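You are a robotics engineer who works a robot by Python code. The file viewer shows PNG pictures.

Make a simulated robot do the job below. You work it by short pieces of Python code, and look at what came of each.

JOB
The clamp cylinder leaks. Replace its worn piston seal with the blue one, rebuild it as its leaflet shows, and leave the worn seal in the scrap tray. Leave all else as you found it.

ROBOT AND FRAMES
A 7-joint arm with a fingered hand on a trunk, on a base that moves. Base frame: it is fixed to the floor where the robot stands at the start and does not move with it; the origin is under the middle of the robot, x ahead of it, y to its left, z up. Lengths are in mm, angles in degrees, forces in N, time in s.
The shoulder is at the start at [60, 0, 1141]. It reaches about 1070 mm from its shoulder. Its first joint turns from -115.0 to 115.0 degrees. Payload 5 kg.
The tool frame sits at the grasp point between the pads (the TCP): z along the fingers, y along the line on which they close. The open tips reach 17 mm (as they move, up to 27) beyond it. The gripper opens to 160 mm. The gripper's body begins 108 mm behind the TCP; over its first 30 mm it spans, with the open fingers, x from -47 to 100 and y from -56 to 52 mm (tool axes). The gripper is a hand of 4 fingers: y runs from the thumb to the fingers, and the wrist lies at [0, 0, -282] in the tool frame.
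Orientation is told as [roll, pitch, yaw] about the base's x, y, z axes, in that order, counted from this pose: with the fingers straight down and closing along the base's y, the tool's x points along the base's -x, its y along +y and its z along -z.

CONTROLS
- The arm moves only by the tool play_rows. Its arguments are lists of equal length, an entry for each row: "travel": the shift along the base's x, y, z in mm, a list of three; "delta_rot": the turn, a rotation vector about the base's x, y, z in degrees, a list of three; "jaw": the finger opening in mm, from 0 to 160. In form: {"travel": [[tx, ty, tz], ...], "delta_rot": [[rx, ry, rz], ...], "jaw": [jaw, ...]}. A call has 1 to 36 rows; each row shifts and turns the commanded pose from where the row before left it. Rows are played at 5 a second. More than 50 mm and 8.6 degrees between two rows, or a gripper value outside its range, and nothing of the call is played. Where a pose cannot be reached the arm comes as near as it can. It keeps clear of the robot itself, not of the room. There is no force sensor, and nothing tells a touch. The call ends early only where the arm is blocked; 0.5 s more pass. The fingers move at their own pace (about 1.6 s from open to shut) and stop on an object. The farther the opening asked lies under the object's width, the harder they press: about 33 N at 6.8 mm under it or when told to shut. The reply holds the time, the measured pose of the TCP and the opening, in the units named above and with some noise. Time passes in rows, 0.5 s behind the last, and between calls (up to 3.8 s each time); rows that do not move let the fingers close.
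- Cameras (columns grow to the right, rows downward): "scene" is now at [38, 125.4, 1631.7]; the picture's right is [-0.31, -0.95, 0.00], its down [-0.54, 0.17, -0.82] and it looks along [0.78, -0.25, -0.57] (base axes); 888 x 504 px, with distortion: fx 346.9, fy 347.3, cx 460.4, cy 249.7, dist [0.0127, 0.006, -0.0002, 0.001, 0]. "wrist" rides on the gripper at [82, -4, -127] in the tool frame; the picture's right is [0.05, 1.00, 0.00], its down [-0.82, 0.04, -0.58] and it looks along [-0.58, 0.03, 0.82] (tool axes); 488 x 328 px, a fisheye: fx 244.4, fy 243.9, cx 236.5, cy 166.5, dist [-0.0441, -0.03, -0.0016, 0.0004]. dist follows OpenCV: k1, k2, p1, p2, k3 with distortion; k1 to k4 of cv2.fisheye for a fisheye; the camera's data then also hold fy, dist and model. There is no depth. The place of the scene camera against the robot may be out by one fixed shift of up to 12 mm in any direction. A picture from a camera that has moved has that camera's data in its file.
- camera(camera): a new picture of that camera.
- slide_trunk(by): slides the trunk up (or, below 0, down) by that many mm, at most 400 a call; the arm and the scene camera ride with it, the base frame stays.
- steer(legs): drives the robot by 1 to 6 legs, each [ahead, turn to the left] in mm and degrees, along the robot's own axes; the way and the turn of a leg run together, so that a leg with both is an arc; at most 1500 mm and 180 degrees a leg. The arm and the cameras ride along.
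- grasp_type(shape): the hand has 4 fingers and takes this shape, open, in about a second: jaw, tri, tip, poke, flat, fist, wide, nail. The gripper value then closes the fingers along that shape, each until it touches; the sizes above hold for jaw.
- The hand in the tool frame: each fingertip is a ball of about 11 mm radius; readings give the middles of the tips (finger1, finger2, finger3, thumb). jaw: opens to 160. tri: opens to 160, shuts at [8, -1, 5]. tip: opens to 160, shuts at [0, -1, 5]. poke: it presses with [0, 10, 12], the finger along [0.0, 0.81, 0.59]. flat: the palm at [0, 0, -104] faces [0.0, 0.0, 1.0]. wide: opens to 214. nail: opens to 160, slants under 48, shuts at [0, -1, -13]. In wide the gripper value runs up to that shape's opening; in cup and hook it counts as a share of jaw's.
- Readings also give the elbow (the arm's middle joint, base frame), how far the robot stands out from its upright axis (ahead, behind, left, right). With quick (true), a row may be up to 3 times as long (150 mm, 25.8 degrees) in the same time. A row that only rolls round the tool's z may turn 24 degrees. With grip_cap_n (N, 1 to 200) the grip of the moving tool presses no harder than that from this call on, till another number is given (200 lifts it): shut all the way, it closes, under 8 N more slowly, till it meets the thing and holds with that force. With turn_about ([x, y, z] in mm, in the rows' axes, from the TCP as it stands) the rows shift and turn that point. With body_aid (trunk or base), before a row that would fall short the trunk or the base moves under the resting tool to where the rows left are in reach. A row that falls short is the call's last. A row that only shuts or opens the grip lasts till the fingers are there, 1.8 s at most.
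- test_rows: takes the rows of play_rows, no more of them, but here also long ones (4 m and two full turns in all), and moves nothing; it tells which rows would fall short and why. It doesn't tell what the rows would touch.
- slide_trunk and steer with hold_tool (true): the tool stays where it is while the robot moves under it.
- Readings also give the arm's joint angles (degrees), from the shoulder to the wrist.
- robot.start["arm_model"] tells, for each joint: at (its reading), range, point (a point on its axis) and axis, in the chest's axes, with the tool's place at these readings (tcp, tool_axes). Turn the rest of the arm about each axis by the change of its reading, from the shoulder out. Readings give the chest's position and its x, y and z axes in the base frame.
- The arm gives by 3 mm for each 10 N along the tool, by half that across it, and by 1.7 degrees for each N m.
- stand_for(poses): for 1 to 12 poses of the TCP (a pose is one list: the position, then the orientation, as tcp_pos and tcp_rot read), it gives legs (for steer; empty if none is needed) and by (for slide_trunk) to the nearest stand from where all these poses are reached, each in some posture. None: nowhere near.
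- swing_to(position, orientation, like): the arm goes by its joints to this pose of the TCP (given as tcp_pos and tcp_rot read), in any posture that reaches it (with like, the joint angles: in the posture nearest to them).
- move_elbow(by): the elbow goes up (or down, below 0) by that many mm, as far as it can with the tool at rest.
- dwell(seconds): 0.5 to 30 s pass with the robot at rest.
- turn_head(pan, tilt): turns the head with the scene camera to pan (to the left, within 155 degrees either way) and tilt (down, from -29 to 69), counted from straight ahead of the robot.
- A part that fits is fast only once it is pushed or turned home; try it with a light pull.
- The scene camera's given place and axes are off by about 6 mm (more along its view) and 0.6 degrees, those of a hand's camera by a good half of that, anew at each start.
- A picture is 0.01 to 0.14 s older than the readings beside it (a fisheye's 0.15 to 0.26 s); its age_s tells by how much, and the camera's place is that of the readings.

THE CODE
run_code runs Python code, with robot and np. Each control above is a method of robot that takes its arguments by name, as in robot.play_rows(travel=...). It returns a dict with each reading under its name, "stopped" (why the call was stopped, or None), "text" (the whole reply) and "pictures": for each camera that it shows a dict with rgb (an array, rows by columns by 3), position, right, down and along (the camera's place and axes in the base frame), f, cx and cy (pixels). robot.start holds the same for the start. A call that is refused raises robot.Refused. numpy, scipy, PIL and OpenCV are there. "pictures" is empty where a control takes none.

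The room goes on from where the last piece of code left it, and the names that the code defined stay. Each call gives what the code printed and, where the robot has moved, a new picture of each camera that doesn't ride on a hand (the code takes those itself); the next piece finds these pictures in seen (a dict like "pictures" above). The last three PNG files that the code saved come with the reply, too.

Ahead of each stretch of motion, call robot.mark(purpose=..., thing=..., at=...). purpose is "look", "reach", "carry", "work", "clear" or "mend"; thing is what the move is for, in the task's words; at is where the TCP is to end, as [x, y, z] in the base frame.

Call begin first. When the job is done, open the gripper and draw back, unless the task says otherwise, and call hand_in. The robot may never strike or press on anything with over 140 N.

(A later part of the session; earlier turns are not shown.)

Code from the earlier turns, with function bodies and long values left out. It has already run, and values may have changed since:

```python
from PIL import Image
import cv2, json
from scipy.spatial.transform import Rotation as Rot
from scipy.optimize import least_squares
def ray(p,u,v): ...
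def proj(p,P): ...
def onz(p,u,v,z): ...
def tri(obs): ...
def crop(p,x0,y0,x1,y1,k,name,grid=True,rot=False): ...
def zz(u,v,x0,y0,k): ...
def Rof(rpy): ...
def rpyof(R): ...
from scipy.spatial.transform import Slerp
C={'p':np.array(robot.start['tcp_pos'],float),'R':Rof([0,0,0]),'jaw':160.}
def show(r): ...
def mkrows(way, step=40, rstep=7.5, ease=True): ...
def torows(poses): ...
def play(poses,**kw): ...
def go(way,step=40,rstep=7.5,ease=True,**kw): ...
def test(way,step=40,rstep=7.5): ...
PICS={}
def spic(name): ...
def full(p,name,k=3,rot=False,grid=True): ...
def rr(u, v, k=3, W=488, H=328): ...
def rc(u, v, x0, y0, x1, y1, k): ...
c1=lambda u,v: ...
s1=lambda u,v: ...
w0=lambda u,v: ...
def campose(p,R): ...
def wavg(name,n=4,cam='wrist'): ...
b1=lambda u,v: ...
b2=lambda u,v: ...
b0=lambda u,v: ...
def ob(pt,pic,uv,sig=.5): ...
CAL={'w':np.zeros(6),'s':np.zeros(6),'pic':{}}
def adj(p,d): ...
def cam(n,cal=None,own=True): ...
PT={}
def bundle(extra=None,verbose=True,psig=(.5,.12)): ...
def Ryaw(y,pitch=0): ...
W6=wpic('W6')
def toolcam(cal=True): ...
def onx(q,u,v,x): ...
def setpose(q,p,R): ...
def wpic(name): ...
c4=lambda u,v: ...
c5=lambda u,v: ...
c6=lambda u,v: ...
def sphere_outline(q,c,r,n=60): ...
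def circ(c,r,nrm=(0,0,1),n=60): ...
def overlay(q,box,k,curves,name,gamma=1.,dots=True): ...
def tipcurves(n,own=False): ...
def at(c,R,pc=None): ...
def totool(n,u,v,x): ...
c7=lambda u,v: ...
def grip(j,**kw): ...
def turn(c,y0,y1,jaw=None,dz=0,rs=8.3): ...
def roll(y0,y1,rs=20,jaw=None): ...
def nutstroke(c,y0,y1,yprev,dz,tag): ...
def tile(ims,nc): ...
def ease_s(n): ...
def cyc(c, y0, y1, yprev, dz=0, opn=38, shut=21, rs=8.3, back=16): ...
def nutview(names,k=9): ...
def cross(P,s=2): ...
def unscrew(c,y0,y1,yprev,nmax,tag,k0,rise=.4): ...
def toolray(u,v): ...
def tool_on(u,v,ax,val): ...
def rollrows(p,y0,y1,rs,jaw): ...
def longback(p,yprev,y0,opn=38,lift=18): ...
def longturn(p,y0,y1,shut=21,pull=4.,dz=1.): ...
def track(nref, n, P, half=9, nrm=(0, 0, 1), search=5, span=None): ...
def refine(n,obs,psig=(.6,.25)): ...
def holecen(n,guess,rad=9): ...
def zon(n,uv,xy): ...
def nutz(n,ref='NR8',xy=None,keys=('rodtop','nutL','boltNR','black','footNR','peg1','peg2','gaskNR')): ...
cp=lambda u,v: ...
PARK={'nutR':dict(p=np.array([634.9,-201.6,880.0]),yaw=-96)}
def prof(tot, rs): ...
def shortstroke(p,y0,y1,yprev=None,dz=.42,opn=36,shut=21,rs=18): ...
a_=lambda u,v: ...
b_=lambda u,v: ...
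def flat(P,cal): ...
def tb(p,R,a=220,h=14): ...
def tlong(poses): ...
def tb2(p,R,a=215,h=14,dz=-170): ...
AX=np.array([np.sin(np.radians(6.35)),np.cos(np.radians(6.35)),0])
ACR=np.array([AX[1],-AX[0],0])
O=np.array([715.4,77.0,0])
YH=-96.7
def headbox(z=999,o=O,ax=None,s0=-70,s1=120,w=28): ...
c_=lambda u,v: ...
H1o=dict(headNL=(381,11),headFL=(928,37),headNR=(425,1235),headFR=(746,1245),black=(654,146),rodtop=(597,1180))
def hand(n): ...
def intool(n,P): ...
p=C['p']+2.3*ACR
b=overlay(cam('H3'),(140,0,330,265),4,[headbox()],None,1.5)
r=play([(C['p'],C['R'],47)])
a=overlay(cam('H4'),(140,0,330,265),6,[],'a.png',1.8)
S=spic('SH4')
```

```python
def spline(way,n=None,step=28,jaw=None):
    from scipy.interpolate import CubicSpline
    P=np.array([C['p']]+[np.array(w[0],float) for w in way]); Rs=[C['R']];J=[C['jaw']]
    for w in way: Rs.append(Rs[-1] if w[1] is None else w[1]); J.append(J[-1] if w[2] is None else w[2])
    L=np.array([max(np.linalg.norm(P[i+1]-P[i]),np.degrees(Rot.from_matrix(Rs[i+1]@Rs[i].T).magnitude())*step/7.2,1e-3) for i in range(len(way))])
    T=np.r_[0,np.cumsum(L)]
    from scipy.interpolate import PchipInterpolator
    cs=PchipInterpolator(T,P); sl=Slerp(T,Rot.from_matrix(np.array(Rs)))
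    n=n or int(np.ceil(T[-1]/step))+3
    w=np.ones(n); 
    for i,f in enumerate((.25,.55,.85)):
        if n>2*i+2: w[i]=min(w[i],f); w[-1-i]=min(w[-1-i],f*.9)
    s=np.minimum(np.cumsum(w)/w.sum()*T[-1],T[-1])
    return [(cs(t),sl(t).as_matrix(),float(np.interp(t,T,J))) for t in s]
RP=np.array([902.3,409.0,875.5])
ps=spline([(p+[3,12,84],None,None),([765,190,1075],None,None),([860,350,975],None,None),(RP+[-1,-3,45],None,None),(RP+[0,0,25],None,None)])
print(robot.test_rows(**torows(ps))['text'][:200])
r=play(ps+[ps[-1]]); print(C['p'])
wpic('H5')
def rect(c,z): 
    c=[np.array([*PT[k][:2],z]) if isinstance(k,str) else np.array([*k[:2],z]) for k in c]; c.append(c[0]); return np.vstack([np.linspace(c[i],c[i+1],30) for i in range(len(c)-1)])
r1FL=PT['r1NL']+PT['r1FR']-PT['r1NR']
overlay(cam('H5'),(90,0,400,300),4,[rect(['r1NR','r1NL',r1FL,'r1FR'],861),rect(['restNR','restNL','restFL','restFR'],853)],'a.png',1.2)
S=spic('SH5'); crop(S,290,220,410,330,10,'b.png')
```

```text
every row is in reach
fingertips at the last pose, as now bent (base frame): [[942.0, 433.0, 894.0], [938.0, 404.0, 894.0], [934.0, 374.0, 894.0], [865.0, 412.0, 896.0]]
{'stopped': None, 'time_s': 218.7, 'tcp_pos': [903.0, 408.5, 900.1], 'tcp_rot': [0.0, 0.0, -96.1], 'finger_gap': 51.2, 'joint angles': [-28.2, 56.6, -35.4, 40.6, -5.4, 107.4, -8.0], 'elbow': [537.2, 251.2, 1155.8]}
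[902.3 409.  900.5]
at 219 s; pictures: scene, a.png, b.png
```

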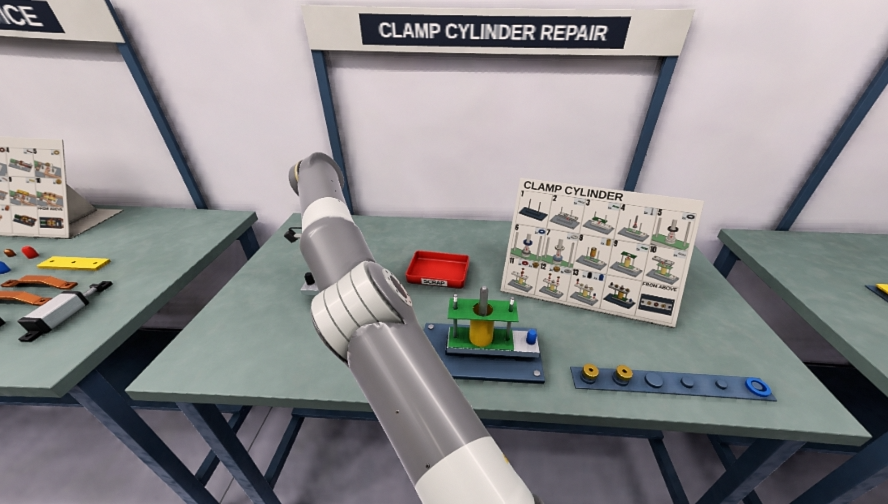

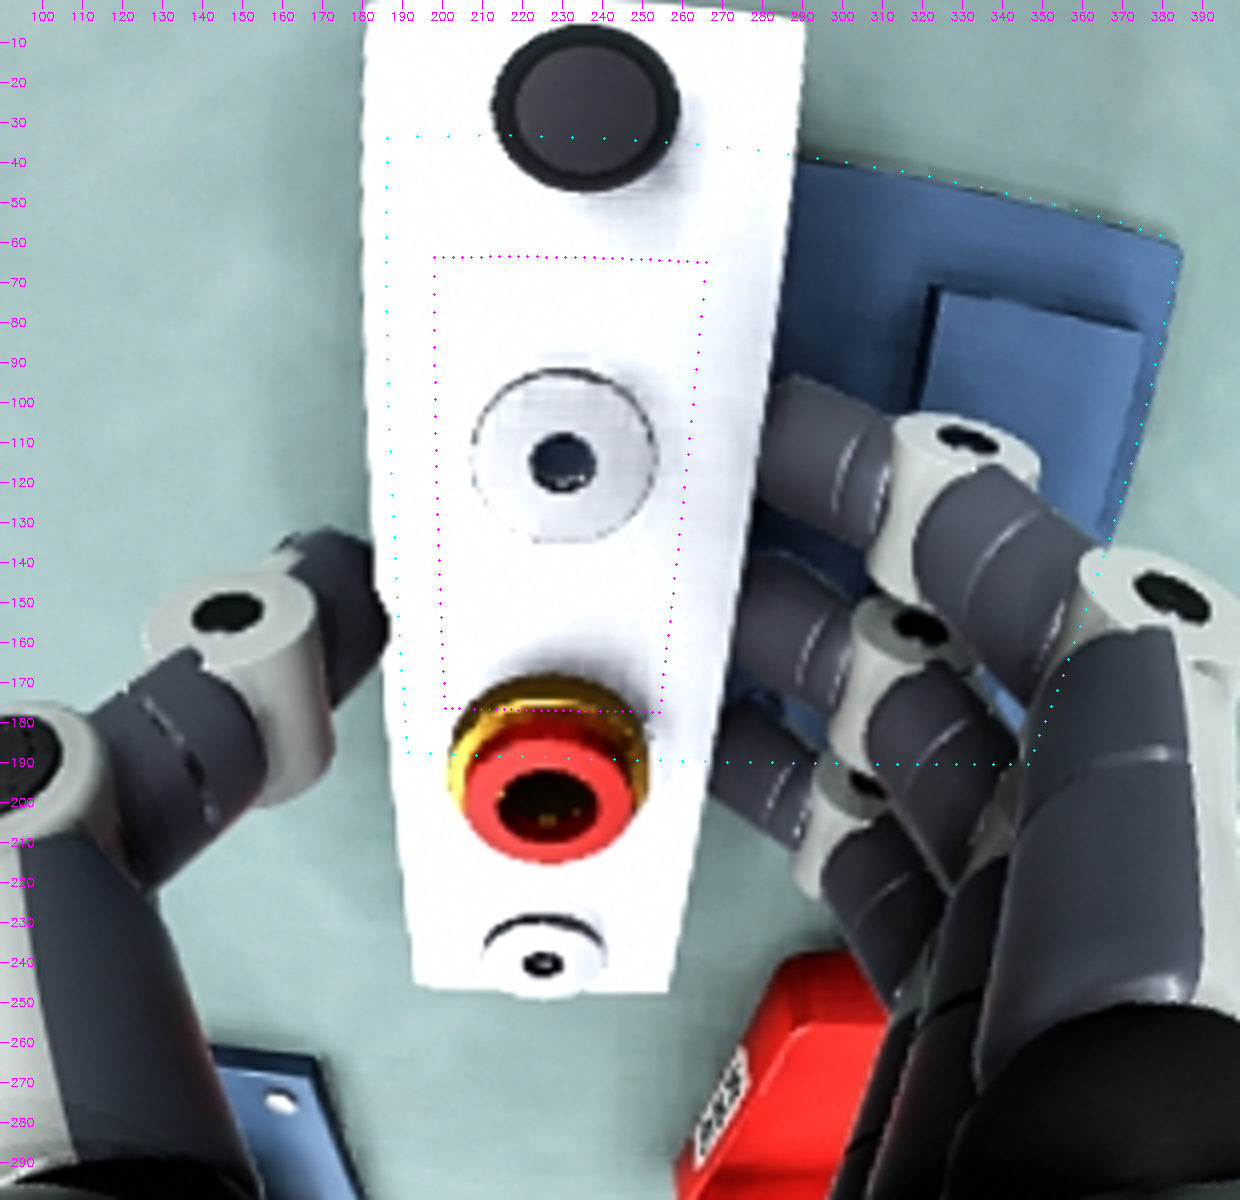

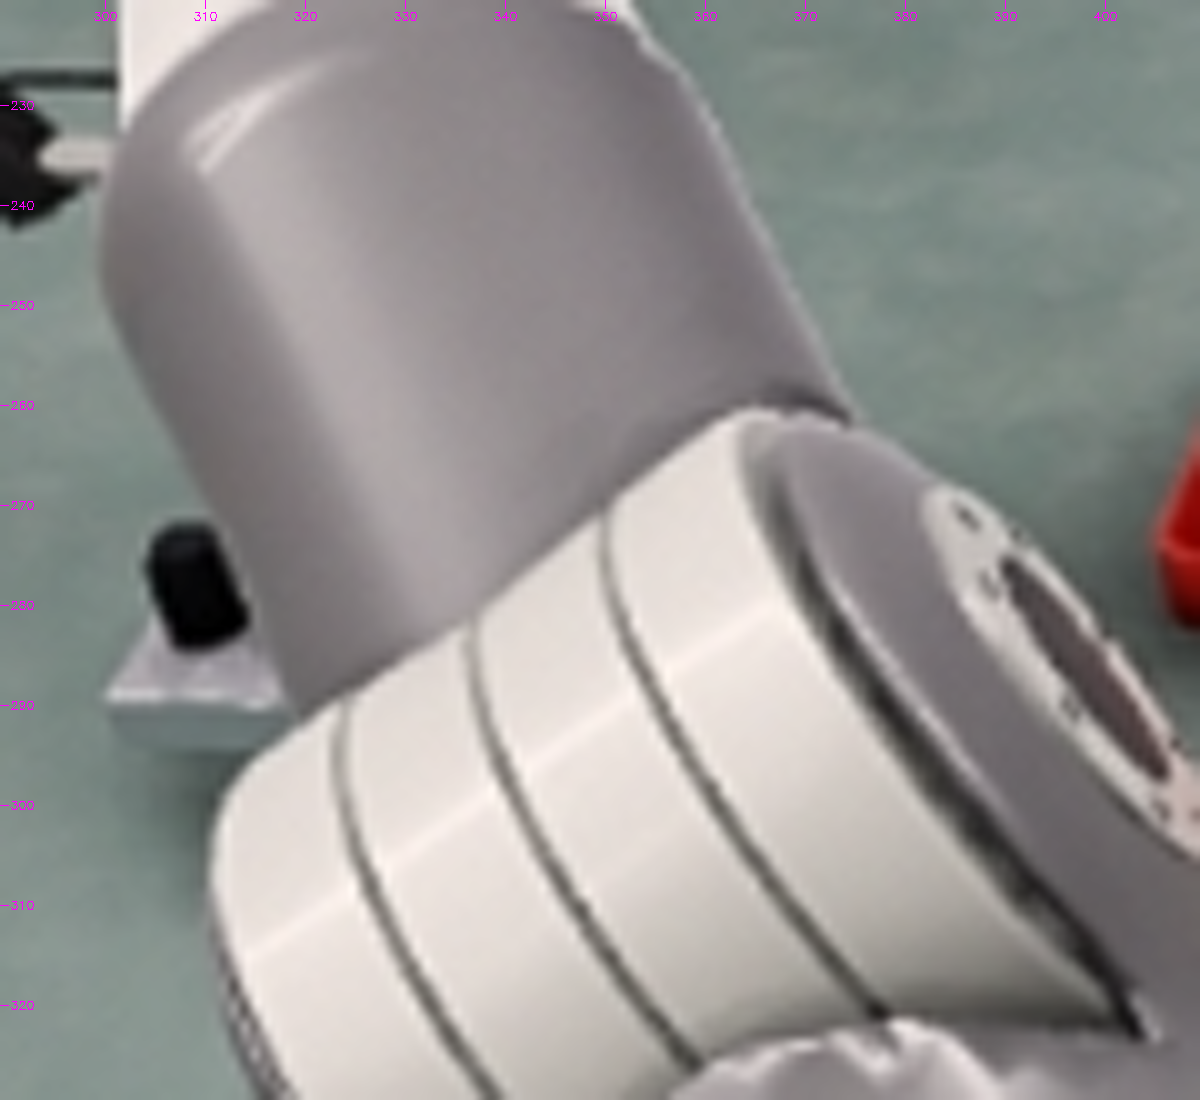

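```python
r=go([(RP+[0,0,5],None,47)],step=6); wpic('H6')
r=play([(RP+[0,0,z],C['R'],47) for z in (3.5,2,.8,0,-.5,-.5)]); print(C['p']); wpic('H7')
a=overlay(cam('H6'),(160,0,400,265),4,[rect(['r2NR','r2NL',PT['r2NL']+PT['r2FR']-PT['r2NR'],'r2FR'],861)],None,1.2);b=overlay(cam('H7'),(160,0,400,265),4,[rect(['r2NR','r2NL',PT['r2NL']+PT['r2FR']-PT['r2NR'],'r2FR'],861)],None,1.2)
Image.fromarray(tile([a,b],2)).save('a.png')
```

```text
{'stopped': None, 'time_s': 220.2, 'tcp_pos': [902.9, 406.6, 880.5], 'tcp_rot': [0.1, 0.0, -96.1], 'finger_gap': 51.2, 'joint angles': [-29.6, 57.3, -37.5, 43.5, -1.8, 104.0, -7.7], 'elbow': [534.8, 256.9, 1153.8]}
{'stopped': None, 'time_s': 221.4, 'tcp_pos': [903.4, 407.0, 877.9], 'tcp_rot': [0.1, 0.1, -96.0], 'finger_gap': 50.8, 'joint angles': [-29.9, 57.1, -37.4, 44.5, -1.3, 102.9, -7.4], 'elbow': [533.5, 260.1, 1155.0]}
[902.3 409.  875. ]
at 221 s; pictures: scene, a.png
```

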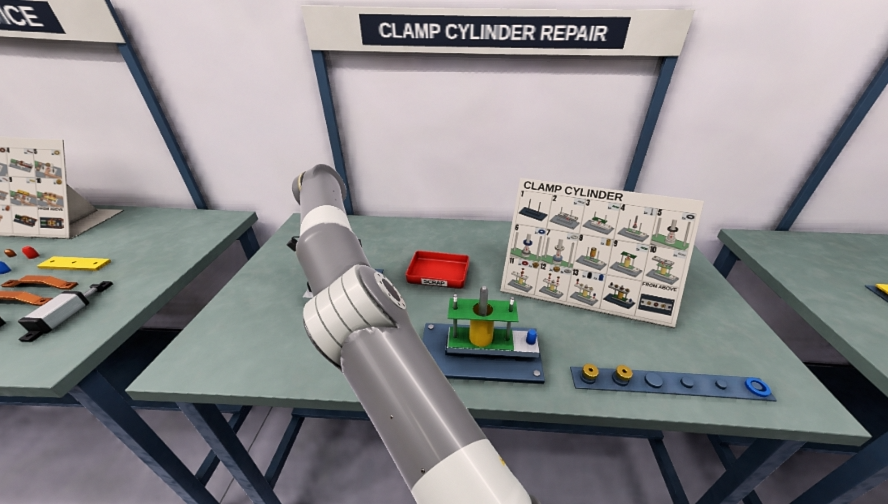

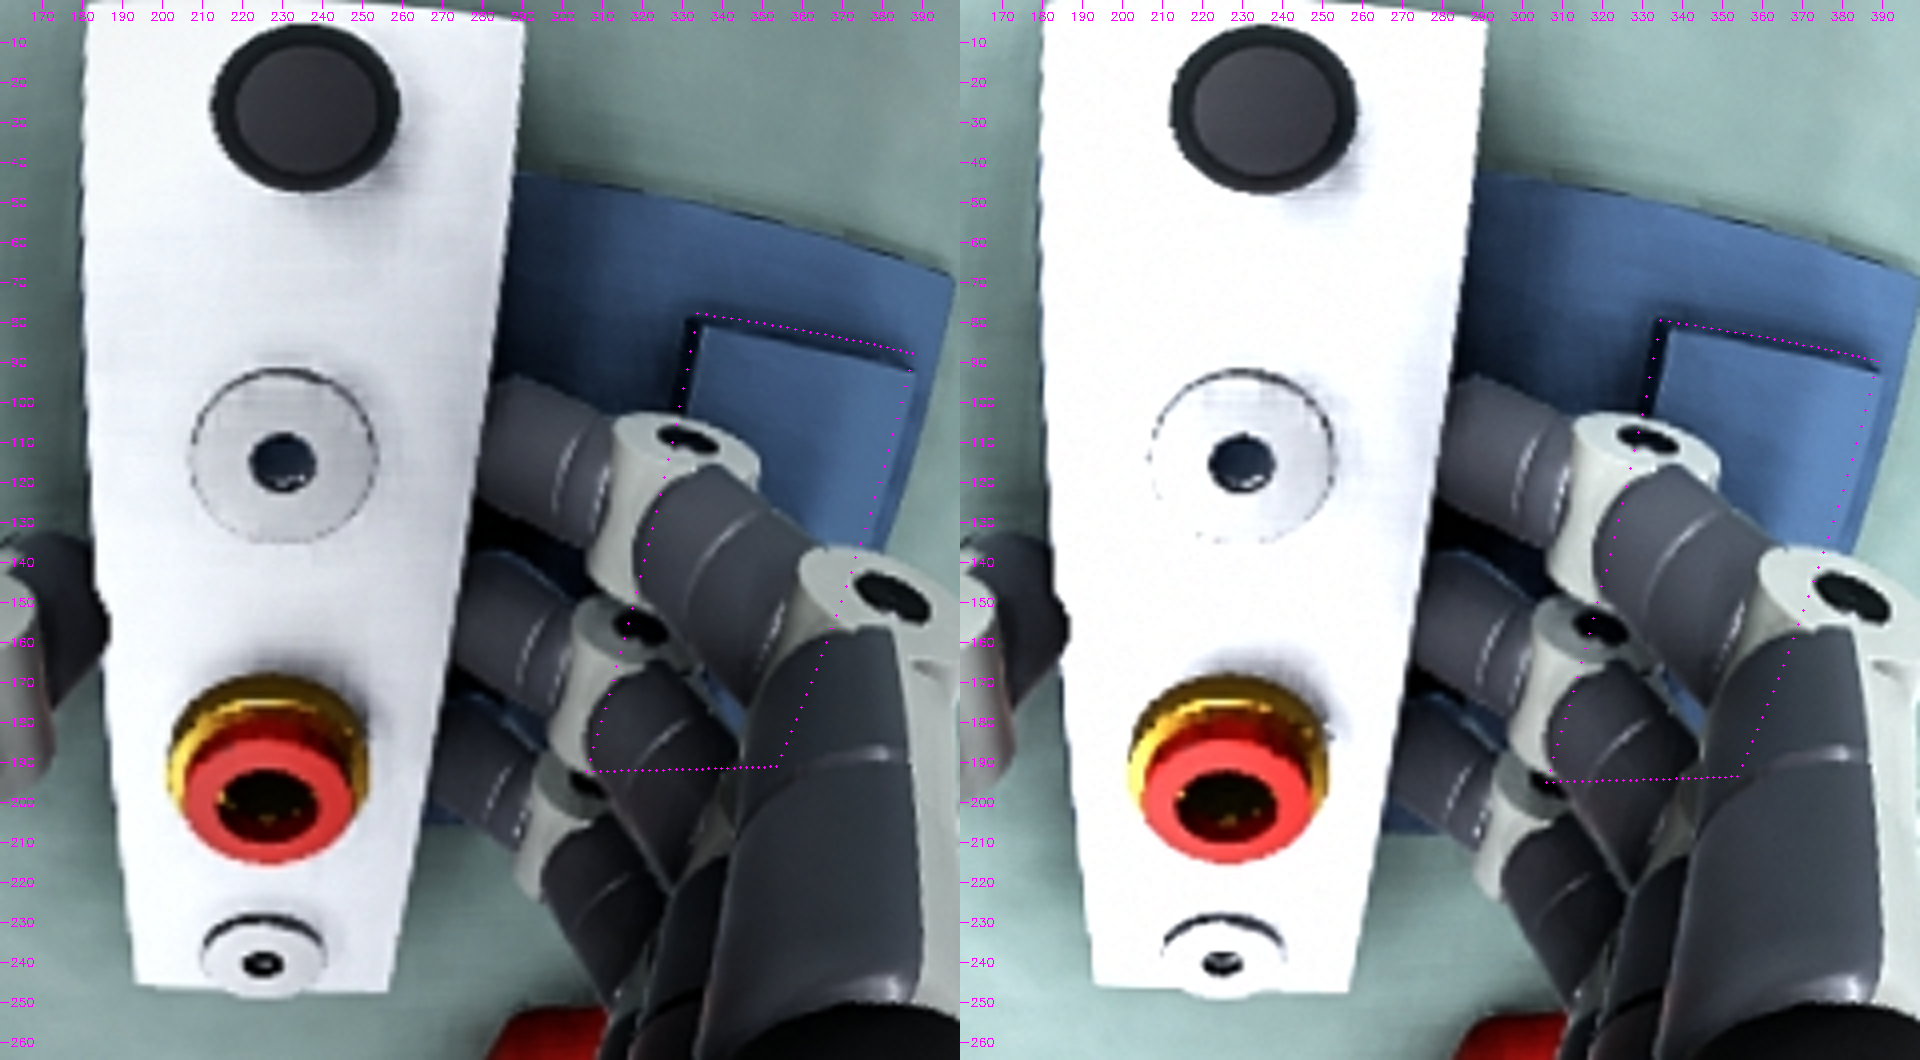

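```python
C['p']=C['p']-[-1.0,1.3,0]
p=np.array([*C['p'][:2],877.3]); PARK['head']=dict(p=p.copy(),yaw=YH)
robot.mark(purpose='clear',thing='cylinder head',at=list(p+[0,0,45]))
r=play([(p,C['R'],47),(p,C['R'],72),(p,C['R'],72)]); wpic('H8')
r=go([(p+[0,0,40],None,72)],step=16); wpic('H9')
GG=O+[0,0,987.0]+0.9*ACR
robot.mark(purpose='reach',thing='upper gasket',at=list(GG))
ps=spline([([860,345,990],None,72),([760,170,1075],None,72),(GG+[2,12,78],None,72),(GG+[0,0,40],None,72)],step=38)
r=play(ps+[ps[-1]]); print(C['p'])
wpic('G0')
a=overlay(cam('H8'),(160,0,310,265),4,[],None,1.4);b=overlay(cam('H9'),(160,0,310,265),4,[],None,1.4)
Image.fromarray(tile([a,b],2)).save('b.png')
overlay(cam('G0'),(130,0,340,240),6,[headbox(983,s0=-68.5,s1=68.5,w=27.5),circ(PT['rodtop'],4),circ(PT['tieL'],2.8),circ(PT['tieR'],2.8),circ(O+[0,0,983],19)]+[cross(PT[k]) for k in ('boltNL','boltFL','boltNR','boltFR','blue')],'a.png',1.)
```

```text
{'stopped': None, 'time_s': 222.9, 'tcp_pos': [903.5, 407.0, 877.6], 'tcp_rot': [0.0, 0.0, -96.1], 'finger_gap': 71.5, 'joint angles': [-29.7, 57.3, -37.4, 44.0, -1.5, 103.4, -7.5], 'elbow': [535.9, 258.2, 1157.5]}
{'stopped': None, 'time_s': 224.0, 'tcp_pos': [903.1, 407.2, 916.6], 'tcp_rot': [0.1, 0.0, -96.1], 'finger_gap': 71.6, 'joint angles': [-28.0, 57.1, -37.5, 37.6, -5.5, 111.2, -9.8], 'elbow': [539.7, 254.9, 1156.1]}
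{'stopped': None, 'time_s': 227.4, 'tcp_pos': [715.0, 77.5, 1024.8], 'tcp_rot': [0.0, 0.0, -96.0], 'finger_gap': 71.8, 'joint angles': [-37.5, 3.0, -48.7, 101.0, -25.1, 91.9, -18.8], 'elbow': [322.7, 61.4, 1357.0]}
[ 716.29447833   76.9004585  1027.        ]
at 227 s; pictures: scene, b.png, a.png
```

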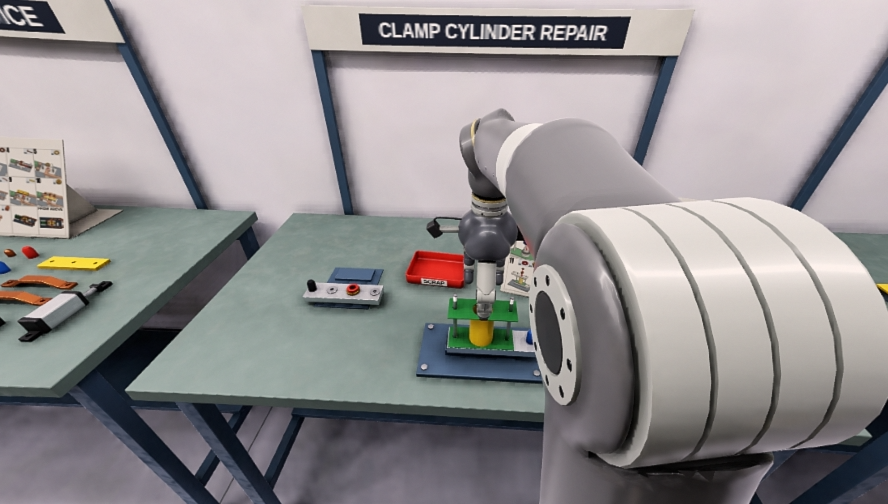

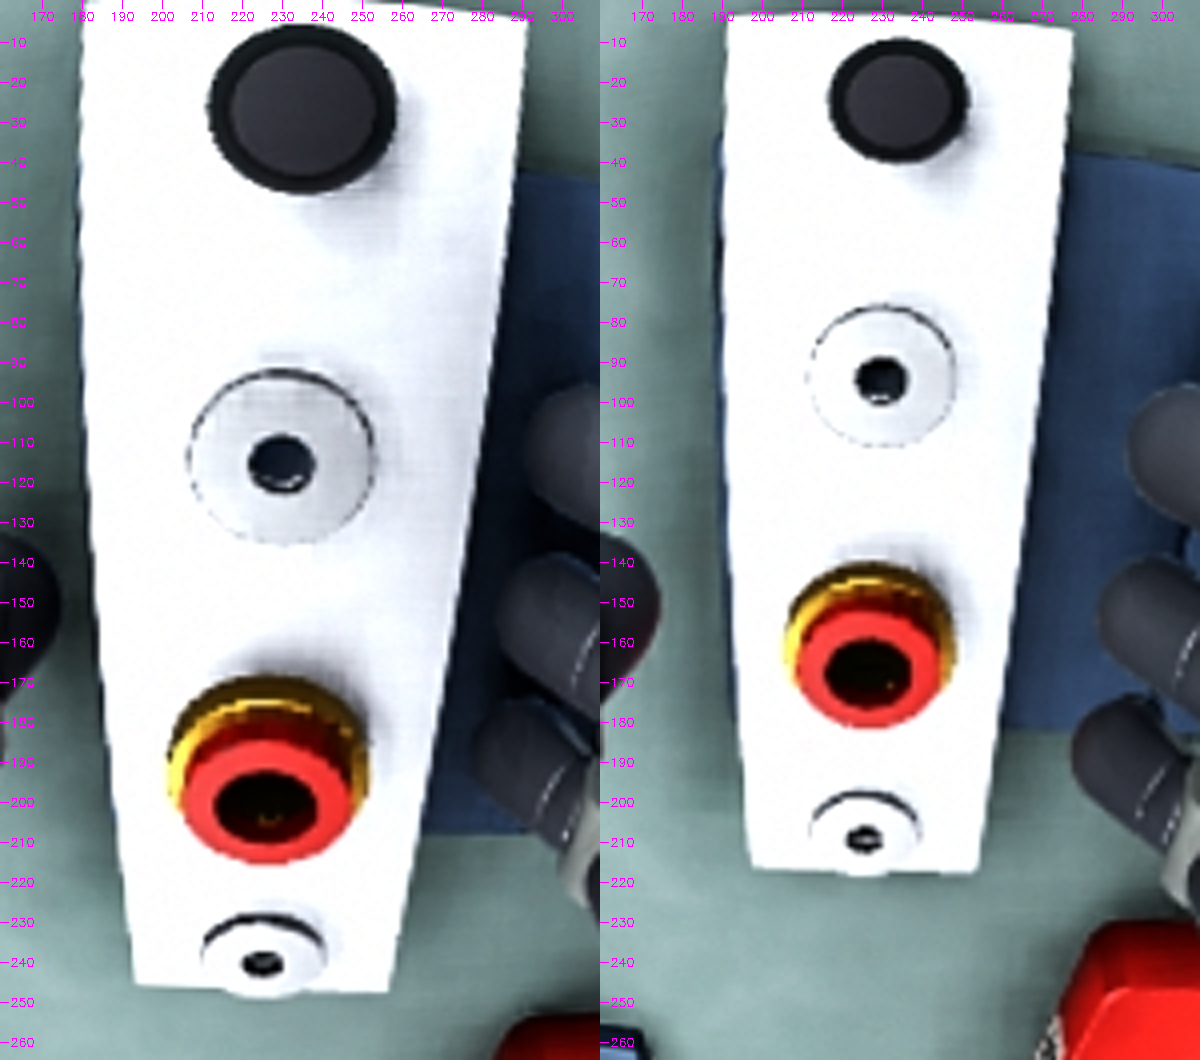

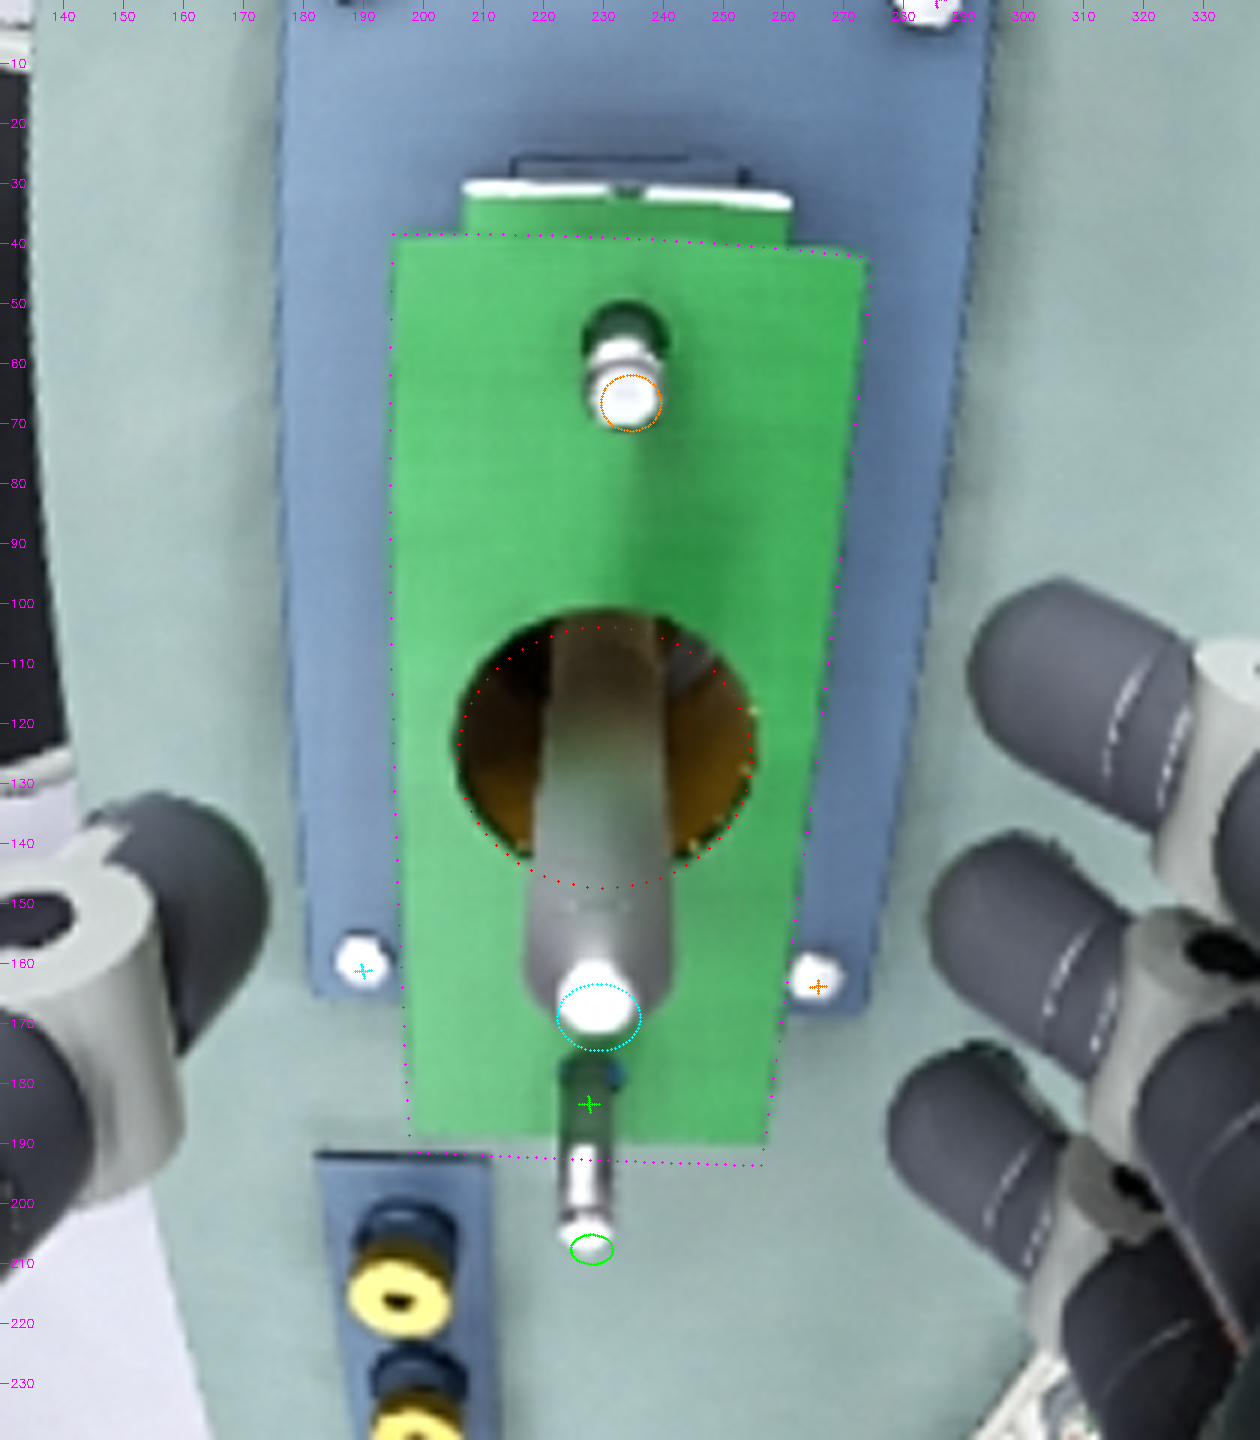

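```python
g_=lambda u,v: zz(u,v,130,0,6)
for k,uv in dict(tieL=(627,399),tieR=(587,1241),rodtop=(595,1007),boltNR=(362,960),boltFR=(817,977),gNL=(393,240),gFL=(869,258),gNR=(411,1133),gFR=(763,1144),gC=None).items():
    if uv: ob(k,'G0',g_(*uv),.4)
ob('pnL','G0',g_(399,1301),.5); ob('pnL','NLd',(227.99,154.08),.4); ob('pnL','H0',w0(599,598),.5)
s_=lambda u,v: zz(u,v,405,235,9)
for k,uv in dict(gNL=(383,752),gFL=(403,568),tieL=(451,541),tieR=(965,566),boltNL=(172,1186),boltFL=(231,822),gaskNL=(381,1013),gaskNR=(980,1041),plateNL=(102,1250)).items(): ob(k,'SH4',s_(*uv),.5)
for k,uv in dict(gNL=(1110,636),gNR=(346,606)).items(): ob(k,'W1',b1(*uv),.7)
for k,uv in dict(gNL=(1281,743),gNR=(668,645)).items(): ob(k,'W2',b2(*uv),.7)
PICS['SH5']=PICS['SH5']
def flat(P,cal):
    z=[P[k][2] for k in ('peg1','peg2','peg3','peg4','peg5','r1NR','r1NL','r1FR','r2NR','r2NL','r2FR')]
    m=[P[k][2] for k in ('restNR','restNL','restFR','restFL')]
    g=[P[k][2] for k in ('gNL','gNR','gFL')]; h=[P[k][2] for k in ('headNL','headNR','headFL','headFR')]
    return [(a-z[0])/.4 for a in z[1:]]+[(a-m[0])/.3 for a in m[1:]]+[(a-g[0])/.2 for a in g[1:]]+[(a-h[0])/.2 for a in h[1:]]+[(P['tieL'][2]-P['tieR'][2])/.1,(z[0]-862.8)/.7]
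bundle(extra=flat,verbose=['tieL','tieR','rodtop','gNL','gNR','gFL','headNL','gaskNL','gaskNR','pnL','peg3','seal'],psig=(.8,.15))
p,R=hand('G0'); print(p.round(2),rpyof(R).round(2))
gz=PT['gNL'][2]
for k,uv in dict(gNL=(393,240),gFL=(869,258),gNR=(411,1133),gFR=(763,1144),hl=(452,738),hr=(758,742),ht=(607,607),tl=(582,340),tr=(670,340),tt=(626,301)).items():
    P=onz(cam('G0'),*g_(*uv),gz); print(k,P.round(1),round((P-O)@AX,1),round((P-O)@ACR,1))
```

```text
w [ 3.41  0.97 -3.91 -0.34  0.4   0.37] +- [0.35 0.69 0.85 0.08 0.09 0.1 ] s [  4.61 -11.31  -4.49  -0.03  -0.15  -0.87] cost 128.1 430
headNL [ 701.1  199.2 1000.4] [0.5 0.5 0.9] {'W1': 0.9, 'W2': 0.1, 'S1': 0.7, 'W5': 0.2, 'W6': 0.4, 'NL0': 0.1, 'NL2': 0.3, 'H0': 0.8, 'H1': 0.9}
gaskNL [695.  148.6 899.6] [0.7 0.6 1.3] {'W1': 0.4, 'W2': 0.7, 'S1': 0.6, 'W7': 0.5, 'NL2': 0.8, 'NLl': 1.5, 'SH4': 0.3}
gaskNR [680.6  13.  899.2] [0.7 0.6 1.4] {'W1': 0.3, 'W2': 0.1, 'W6': 0.2, 'SH4': 0.1}
rodtop [ 715.4   77.2 1040.9] [0.3 0.3 0.9] {'W1': 0.3, 'W2': 0.4, 'W4': 0.2, 'W5': 0.1, 'W6': 0.1, 'W7': 0.6, 'NRl': 0.8, 'NLl': 1.4, 'H0': 0.3, 'H1': 0.5, 'G0': 0.0}
peg3 [ 628.3 -265.2  862.7] [0.8 0.9 0.8] {'W1': 0.1, 'W2': 0.3, 'S1': 0.3, 'W4': 0.2, 'W5': 0.5, 'NRp': 0.3, 'NRl': 0.6}
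seal [ 605.  -460.3  863.3] [1.2 2.1 1.4] {'W1': 0.2, 'W2': 0.4, 'S1': 0.3, 'W4': 0.3, 'W5': 0.2, 'NRp': 0.1, 'NRl': 0.6}
tieL [ 721.8  131.7 1018.5] [0.4 0.4 1. ] {'H1': 0.2, 'H0': 0.9, 'NLl': 0.3, 'G0': 0.1, 'SH4': 0.1}
tieR [ 710.    22.6 1018.5] [0.4 0.5 1. ] {'H1': 0.8, 'H0': 0.6, 'NRl': 0.3, 'G0': 0.1, 'SH4': 0.1}
gNL [695.4 146.8 983.2] [0.5 0.5 1. ] {'G0': 0.2, 'SH4': 0.3, 'W1': 0.6, 'W2': 0.6}
gFL [750.6 141.2 983.2] [0.6 0.6 1. ] {'G0': 0.1, 'SH4': 0.5}
gNR [680.7  12.2 983.1] [0.5 0.6 1. ] {'G0': 0.3, 'W1': 0.7, 'W2': 0.6}
pnL [ 641.5 -137.3  880.3] [0.9 3.1 3.8] {'G0': 0.2, 'NLd': 0.0, 'H0': 0.2}
[ 715.27   77.17 1026.12] [-1.000e-02 -2.200e-01 -9.598e+01]
gNL [695.5 146.7 983.2] 67.0 -27.5
gFL [750.6 141.2 983.2] 67.7 27.8
gNR [680.6  12.6 983.2] -67.9 -27.4
gFR [736.    7.  983.2] -67.3 28.2
hl [695.8  80.1 983.2] 0.9 -19.8
hr [735.8  77.  983.2] 2.2 20.3
ht [717.3  97.  983.2] 20.1 -0.3
tl [716.5 131.9 983.2] 54.7 -4.9
tr [726.8 131.3 983.2] 55.2 5.3
tt [722.  136.5 983.2] 59.8 -0.1
at 227 s; pictures: none, as the robot has not moved
```

```python
from scipy.ndimage import map_coordinates
def tcam(w=None):
    t=dict(W6); setpose(t,[0,0,0],np.eye(3)); return adj(t,CAL['w'] if w is None else w)
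def tip_edges(n,c,r,a0,a1,na=14):
    g=PICS[n]['rgb'].astype(float).mean(2); t=tcam(); u0=proj(t,c)[0]; R=np.linalg.norm(proj(t,sphere_outline(t,c,r))-u0,axis=1).mean()
    out=[]
    for a in np.radians(np.linspace(a0,a1,na)):
        s=np.arange(R-5,R+5,.1); x=u0[0]+s*np.cos(a); y=u0[1]-s*np.sin(a)
        v=map_coordinates(g,[y,x],order=3); d=np.gradient(v); i=np.argmax(d)
        if d[i]*10>18: out.append((x[i],y[i]))
    return np.array(out)
TIPOBS=[]
for n,gap in (('G0',72),('H9',72),('H1',72),('H0',160),('W0',160),('W1',160),('W2',160)):
    y=11+gap/2
    for x in (30,0,-30):
        if gap==160 and x!=30 and n in('H0',): continue
        e=tip_edges(n,[x,y,6],11,110,235) if gap<100 else tip_edges(n,[x,y,6],11,95,185)
        if len(e)>5: TIPOBS.append((n,x,gap,e))
def fitball(e,r=11,w=None):
    t=tcam(w); D=np.array([ray(t,*u)[1] for u in e])
    return D,t['position']
ims=[]
for n in ('G0','H1','W1'):
    q=tcam(); q['rgb']=PICS[n]['rgb']; y=47 if n!='W1' else 91
    x0=265 if n!='W1' else 315
    im=overlay(q,(x0,85,x0+75,215),7,[sphere_outline(q,[x,y,6],11) for x in (30,0,-30)],None)
    for m,x,gap,e in TIPOBS:
        if m==n:
            for u in e: cv2.circle(im,(int((u[0]-x0+.5)*7),int((u[1]-85+.5)*7)),2,(255,0,0),-1)
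    ims.append(im)
Image.fromarray(tile(ims,3)).save('a.png'); print(PICS['G0']['tips'],PICS['H1']['tips'],PICS['H9']['tips'])
```

```text
[[30.0, 46.5, 5.7], [0.0, 45.3, 5.9], [-30.4, 46.4, 5.9], [0.5, -49.5, 4.3]] [[30.1, 46.3, 6.3], [0.9, 46.7, 6.0], [-29.9, 45.7, 6.4], [-0.2, -50.9, 4.0]] [[29.7, 45.4, 6.1], [0.0, 45.3, 5.9], [-30.4, 46.4, 5.9], [0.1, -48.1, 3.7]]
at 227 s; pictures: a.png
```

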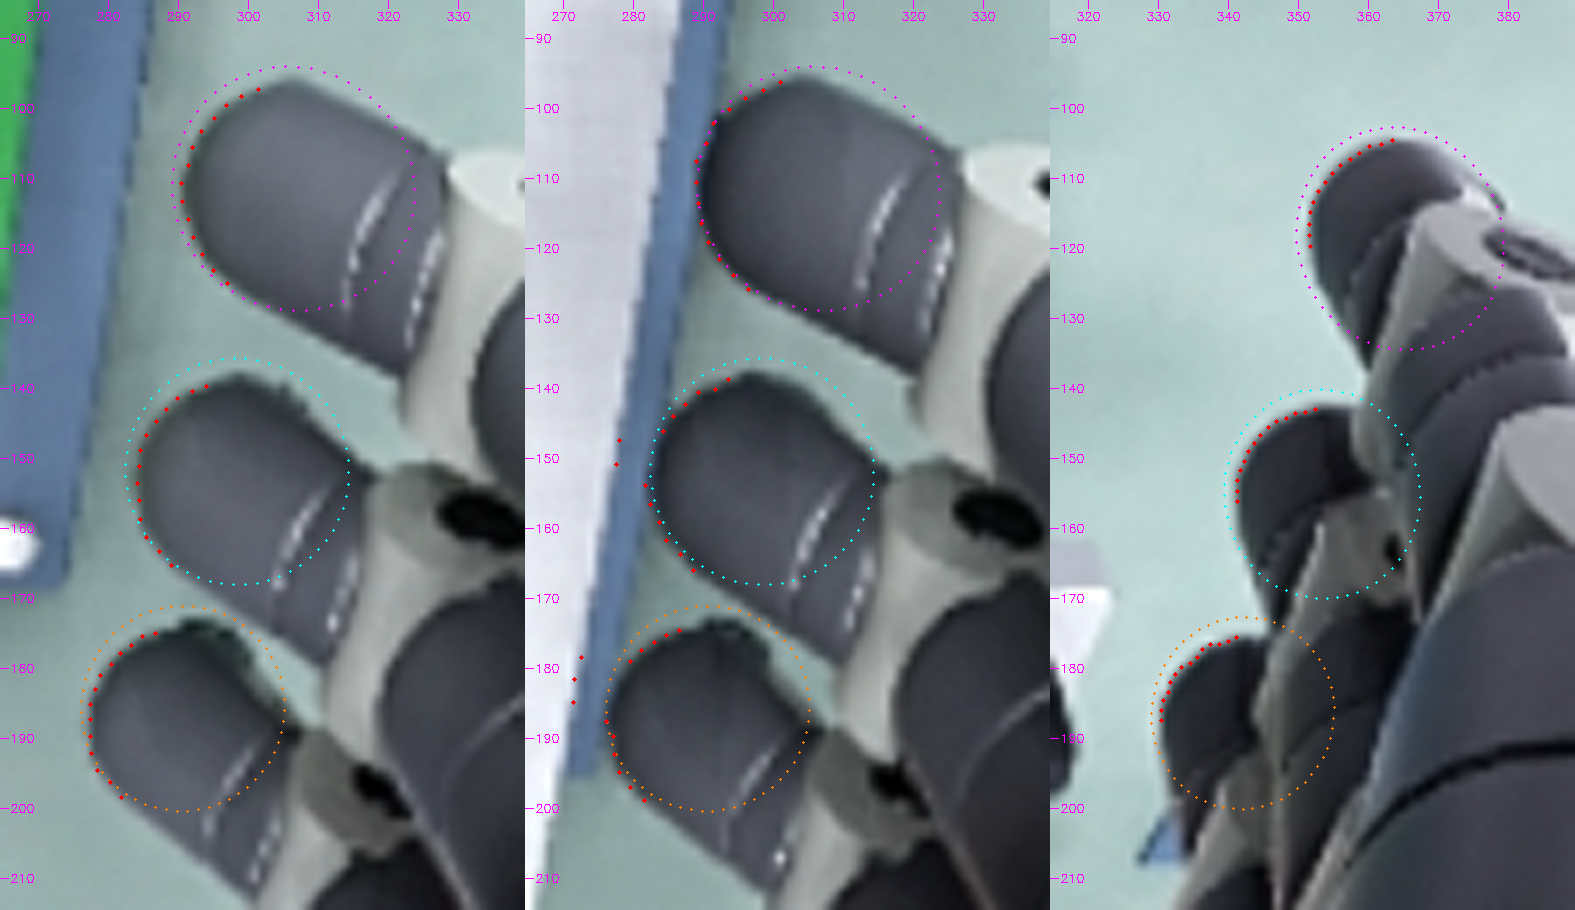

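```python
def fit_tips(names,freex=False):
    ob_=[o for o in TIPOBS if o[0] in names]; t=tcam()
    D=[np.array([ray(t,*u)[1] for u in e]) for n,x,g,e in ob_]
    def res(v):
        out=[]
        for (n,x,g,e),d in zip(ob_,D):
            c=np.array([x+(v[2] if freex else 0),v[3+names.index(n)],v[0]])-t['position']
            out.append(np.linalg.norm(c-np.outer(d@c,np.ones(3))*d,axis=1)-v[1])
        return np.r_[np.concatenate(out),v[2]*1e-3]
    s=least_squares(res,[6,10.5,0]+[47 if n[0]!='W' else 91 for n in names],loss='soft_l1',f_scale=.2); return s.x.round(2),np.std(s.fun).round(2)
for nm in (['G0'],['H9'],['G0','H9'],['W0','W1','W2']): print(nm,fit_tips(nm),fit_tips(nm,True))
```

```text
['G0'] (array([ 3.52, 10.12, -0.  , 46.6 ]), np.float64(0.14)) (array([ 2.86, 10.07,  0.43, 46.37]), np.float64(0.13))
['H9'] (array([ 3.3 , 10.06,  0.  , 46.43]), np.float64(0.11)) (array([-122.96,    0.58,  107.03,    2.07]), np.float64(0.03))
['G0', 'H9'] (array([ 3.44, 10.1 ,  0.  , 46.56, 46.52]), np.float64(0.14)) (array([ 2.78, 10.05,  0.46, 46.33, 46.28]), np.float64(0.13))
['W0', 'W1', 'W2'] (array([ 3.27, 10.58, -0.  , 90.78, 90.68, 90.75]), np.float64(0.86)) (array([ 2.81, 10.03,  0.75, 89.91, 89.79, 89.86]), np.float64(0.85))
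at 227 s; pictures: none, as the robot has not moved
```

```python
UVT=proj(tcam(),[[30,46.5,3.4],[0,46.5,3.4],[-30,46.5,3.4]])
def flat(P,cal):
    z=[P[k][2] for k in ('peg1','peg2','peg3','peg4','peg5','r1NR','r1NL','r1FR','r2NR','r2NL','r2FR')]
    m=[P[k][2] for k in ('restNR','restNL','restFR','restFL')]
    g=[P[k][2] for k in ('gNL','gNR','gFL')]; h=[P[k][2] for k in ('headNL','headNR','headFL','headFR')]
    t=tcam(cal['w']); o,d=ray(t,*UVT[1]); zt=(o+d*(0-o[0])/d[0])[2]
    return [(a-z[0])/.4 for a in z[1:]]+[(a-m[0])/.3 for a in m[1:]]+[(a-g[0])/.2 for a in g[1:]]+[(a-h[0])/.2 for a in h[1:]]+[(P['tieL'][2]-P['tieR'][2])/.1,(zt-5.8)/.5,(g[0]-z[0]-119.5)/.8]
bundle(extra=flat,verbose=['tieL','tieR','rodtop','gNL','gNR','gFL','headNL','gaskNL','gaskNR','pnL','peg1','peg2','peg3','seal','nutR'],psig=(.8,.15))
p,R=hand('G0'); print(p.round(2),rpyof(R).round(2),C['p'])
print(fit_tips(['G0','H9']))
```

```text
w [ 3.41 -0.35 -2.36 -0.34  0.42  0.34] +- [0.35 0.36 0.72 0.08 0.09 0.1 ] s [ 4.85 -9.48 -3.42 -0.02 -0.18 -0.9 ] cost 128.4 431
nutR [ 709.5   22.5 1018.1] [0.3 0.3 0.7] {'W1': 0.6, 'S1': 0.4, 'W4': 0.1, 'W5': 0.1, 'W6': 0.1, 'W7': 0.2}
headNL [701.1 199.3 998.3] [0.5 0.5 0.7] {'W1': 0.9, 'W2': 0.1, 'S1': 0.7, 'W5': 0.2, 'W6': 0.4, 'NL0': 0.1, 'NL2': 0.3, 'H0': 0.8, 'H1': 0.9}
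gaskNL [695.  148.7 897.4] [0.7 0.6 1.2] {'W1': 0.4, 'W2': 0.6, 'S1': 0.6, 'W7': 0.5, 'NL2': 0.8, 'NLl': 1.4, 'SH4': 0.3}
gaskNR [680.7  13.  897.1] [0.7 0.6 1.3] {'W1': 0.3, 'W2': 0.1, 'W6': 0.2, 'SH4': 0.1}
rodtop [ 715.5   77.3 1038.8] [0.3 0.3 0.7] {'W1': 0.3, 'W2': 0.3, 'W4': 0.2, 'W5': 0.1, 'W6': 0.1, 'W7': 0.6, 'NRl': 0.8, 'NLl': 1.4, 'H0': 0.3, 'H1': 0.5, 'G0': 0.1}
peg1 [ 642.4 -135.6  860.7] [0.6 0.6 0.9] {'W1': 0.4, 'W2': 0.4, 'W0': 1.0, 'S1': 0.2, 'W4': 0.5, 'W5': 0.4, 'NRp': 0.1, 'NRl': 0.5, 'NL2': 0.6}
peg2 [ 635.5 -200.2  860.6] [0.7 0.8 1. ] {'W1': 0.6, 'W2': 0.1, 'S1': 0.3, 'W4': 0.2, 'W5': 0.8, 'NRl': 0.2}
peg3 [ 628.5 -265.2  860.7] [0.7 0.9 1. ] {'W1': 0.1, 'W2': 0.3, 'S1': 0.2, 'W4': 0.2, 'W5': 0.5, 'NRp': 0.3, 'NRl': 0.6}
seal [ 605.4 -460.3  861.4] [1.1 2.1 1.5] {'W1': 0.2, 'W2': 0.4, 'S1': 0.3, 'W4': 0.3, 'W5': 0.2, 'NRp': 0.1, 'NRl': 0.6}
tieL [ 721.8  131.8 1016.3] [0.4 0.4 0.8] {'H1': 0.2, 'H0': 0.9, 'NLl': 0.3, 'G0': 0.1, 'SH4': 0.0}
tieR [ 710.1   22.6 1016.3] [0.4 0.5 0.8] {'H1': 0.8, 'H0': 0.6, 'NRl': 0.3, 'G0': 0.1, 'SH4': 0.1}
gNL [695.4 146.9 980.8] [0.5 0.5 0.8] {'G0': 0.2, 'SH4': 0.2, 'W1': 0.6, 'W2': 0.7}
gFL [750.7 141.3 980.8] [0.6 0.6 0.8] {'G0': 0.1, 'SH4': 0.5}
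gNR [680.8  12.2 980.8] [0.5 0.6 0.8] {'G0': 0.3, 'W1': 0.8, 'W2': 0.6}
pnL [ 641.6 -137.2  878.2] [0.9 3.1 3.9] {'G0': 0.3, 'NLd': 0.0, 'H0': 0.2}
[ 715.29   77.13 1026.06] [-1.000e-02 -2.200e-01 -9.599e+01] [ 716.29447833   76.9004585  1027.        ]
(array([ 5.76, 10.12, -0.  , 46.7 , 46.68]), np.float64(0.15))
at 227 s; pictures: none, as the robot has not moved
```

```python
GG=np.array([717.2,76.6,986.2])
r=go([(GG,None,66)],step=11); r=play([(GG,C['R'],66)]); wpic('G1')
def lmrefine(n,ref,keys,half=6,thr=.8,psig=(.9,.2)):
    obs=[];used=[]
    CAL['pic'].pop(n,None)
    for k in keys:
        u0=proj(cam(n),PT[k])[0]
        if not(8<u0[0]<480 and 6<u0[1]<320): continue
        u,sc=track(ref,n,PT[k],half=half)
        if sc>thr: obs.append((PT[k],u));used.append(k)
    d,res=refine(n,obs,psig); p,R=hand(n); print(n,used,'res',res,'hand',p.round(2),rpyof(R).round(2),'cmd',PICS[n]['cmd'][0].round(2)); return p,R
lmrefine('G1','G0',['tieL','tieR','rodtop','boltNR','boltFR','gNL','gFL','gNR'])
overlay(cam('G1'),(130,0,340,270),5,[headbox(981.3,s0=-67.5,s1=67.5,w=27.7),circ(PT['rodtop'],4),circ(PT['tieL'],2.8),circ(PT['tieR'],2.8)],'a.png',1.)
S=spic('SG1'); crop(S,425,265,535,365,11,'b.png')
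```

```text
{'stopped': None, 'time_s': 228.8, 'tcp_pos': [716.8, 76.3, 985.7], 'tcp_rot': [0.0, 0.0, -96.0], 'finger_gap': 66.2, 'joint angles': [-36.5, 4.7, -48.4, 105.5, -20.9, 84.8, -17.3], 'elbow': [332.7, 66.9, 1352.1]}
{'stopped': None, 'time_s': 229.0, 'tcp_pos': [716.8, 76.1, 986.1], 'tcp_rot': [0.1, 0.0, -96.0], 'finger_gap': 66.2, 'joint angles': [-36.5, 4.6, -48.4, 105.5, -20.9, 84.7, -17.3], 'elbow': [330.6, 65.6, 1354.6]}
G1 ['tieL', 'tieR', 'rodtop', 'boltNR', 'boltFR', 'gNL', 'gFL'] res [-0.4 -0.1  0.2  0.1  0.1 -0.3  0.5  0.  -2.4  0.1 -0.2 -0.2  0.4  0.6] hand [716.12  76.72 984.05] [ 3.000e-02 -1.000e-02 -9.602e+01] cmd [717.2  76.6 986.2]
at 229 s; pictures: scene, a.png, b.png
```

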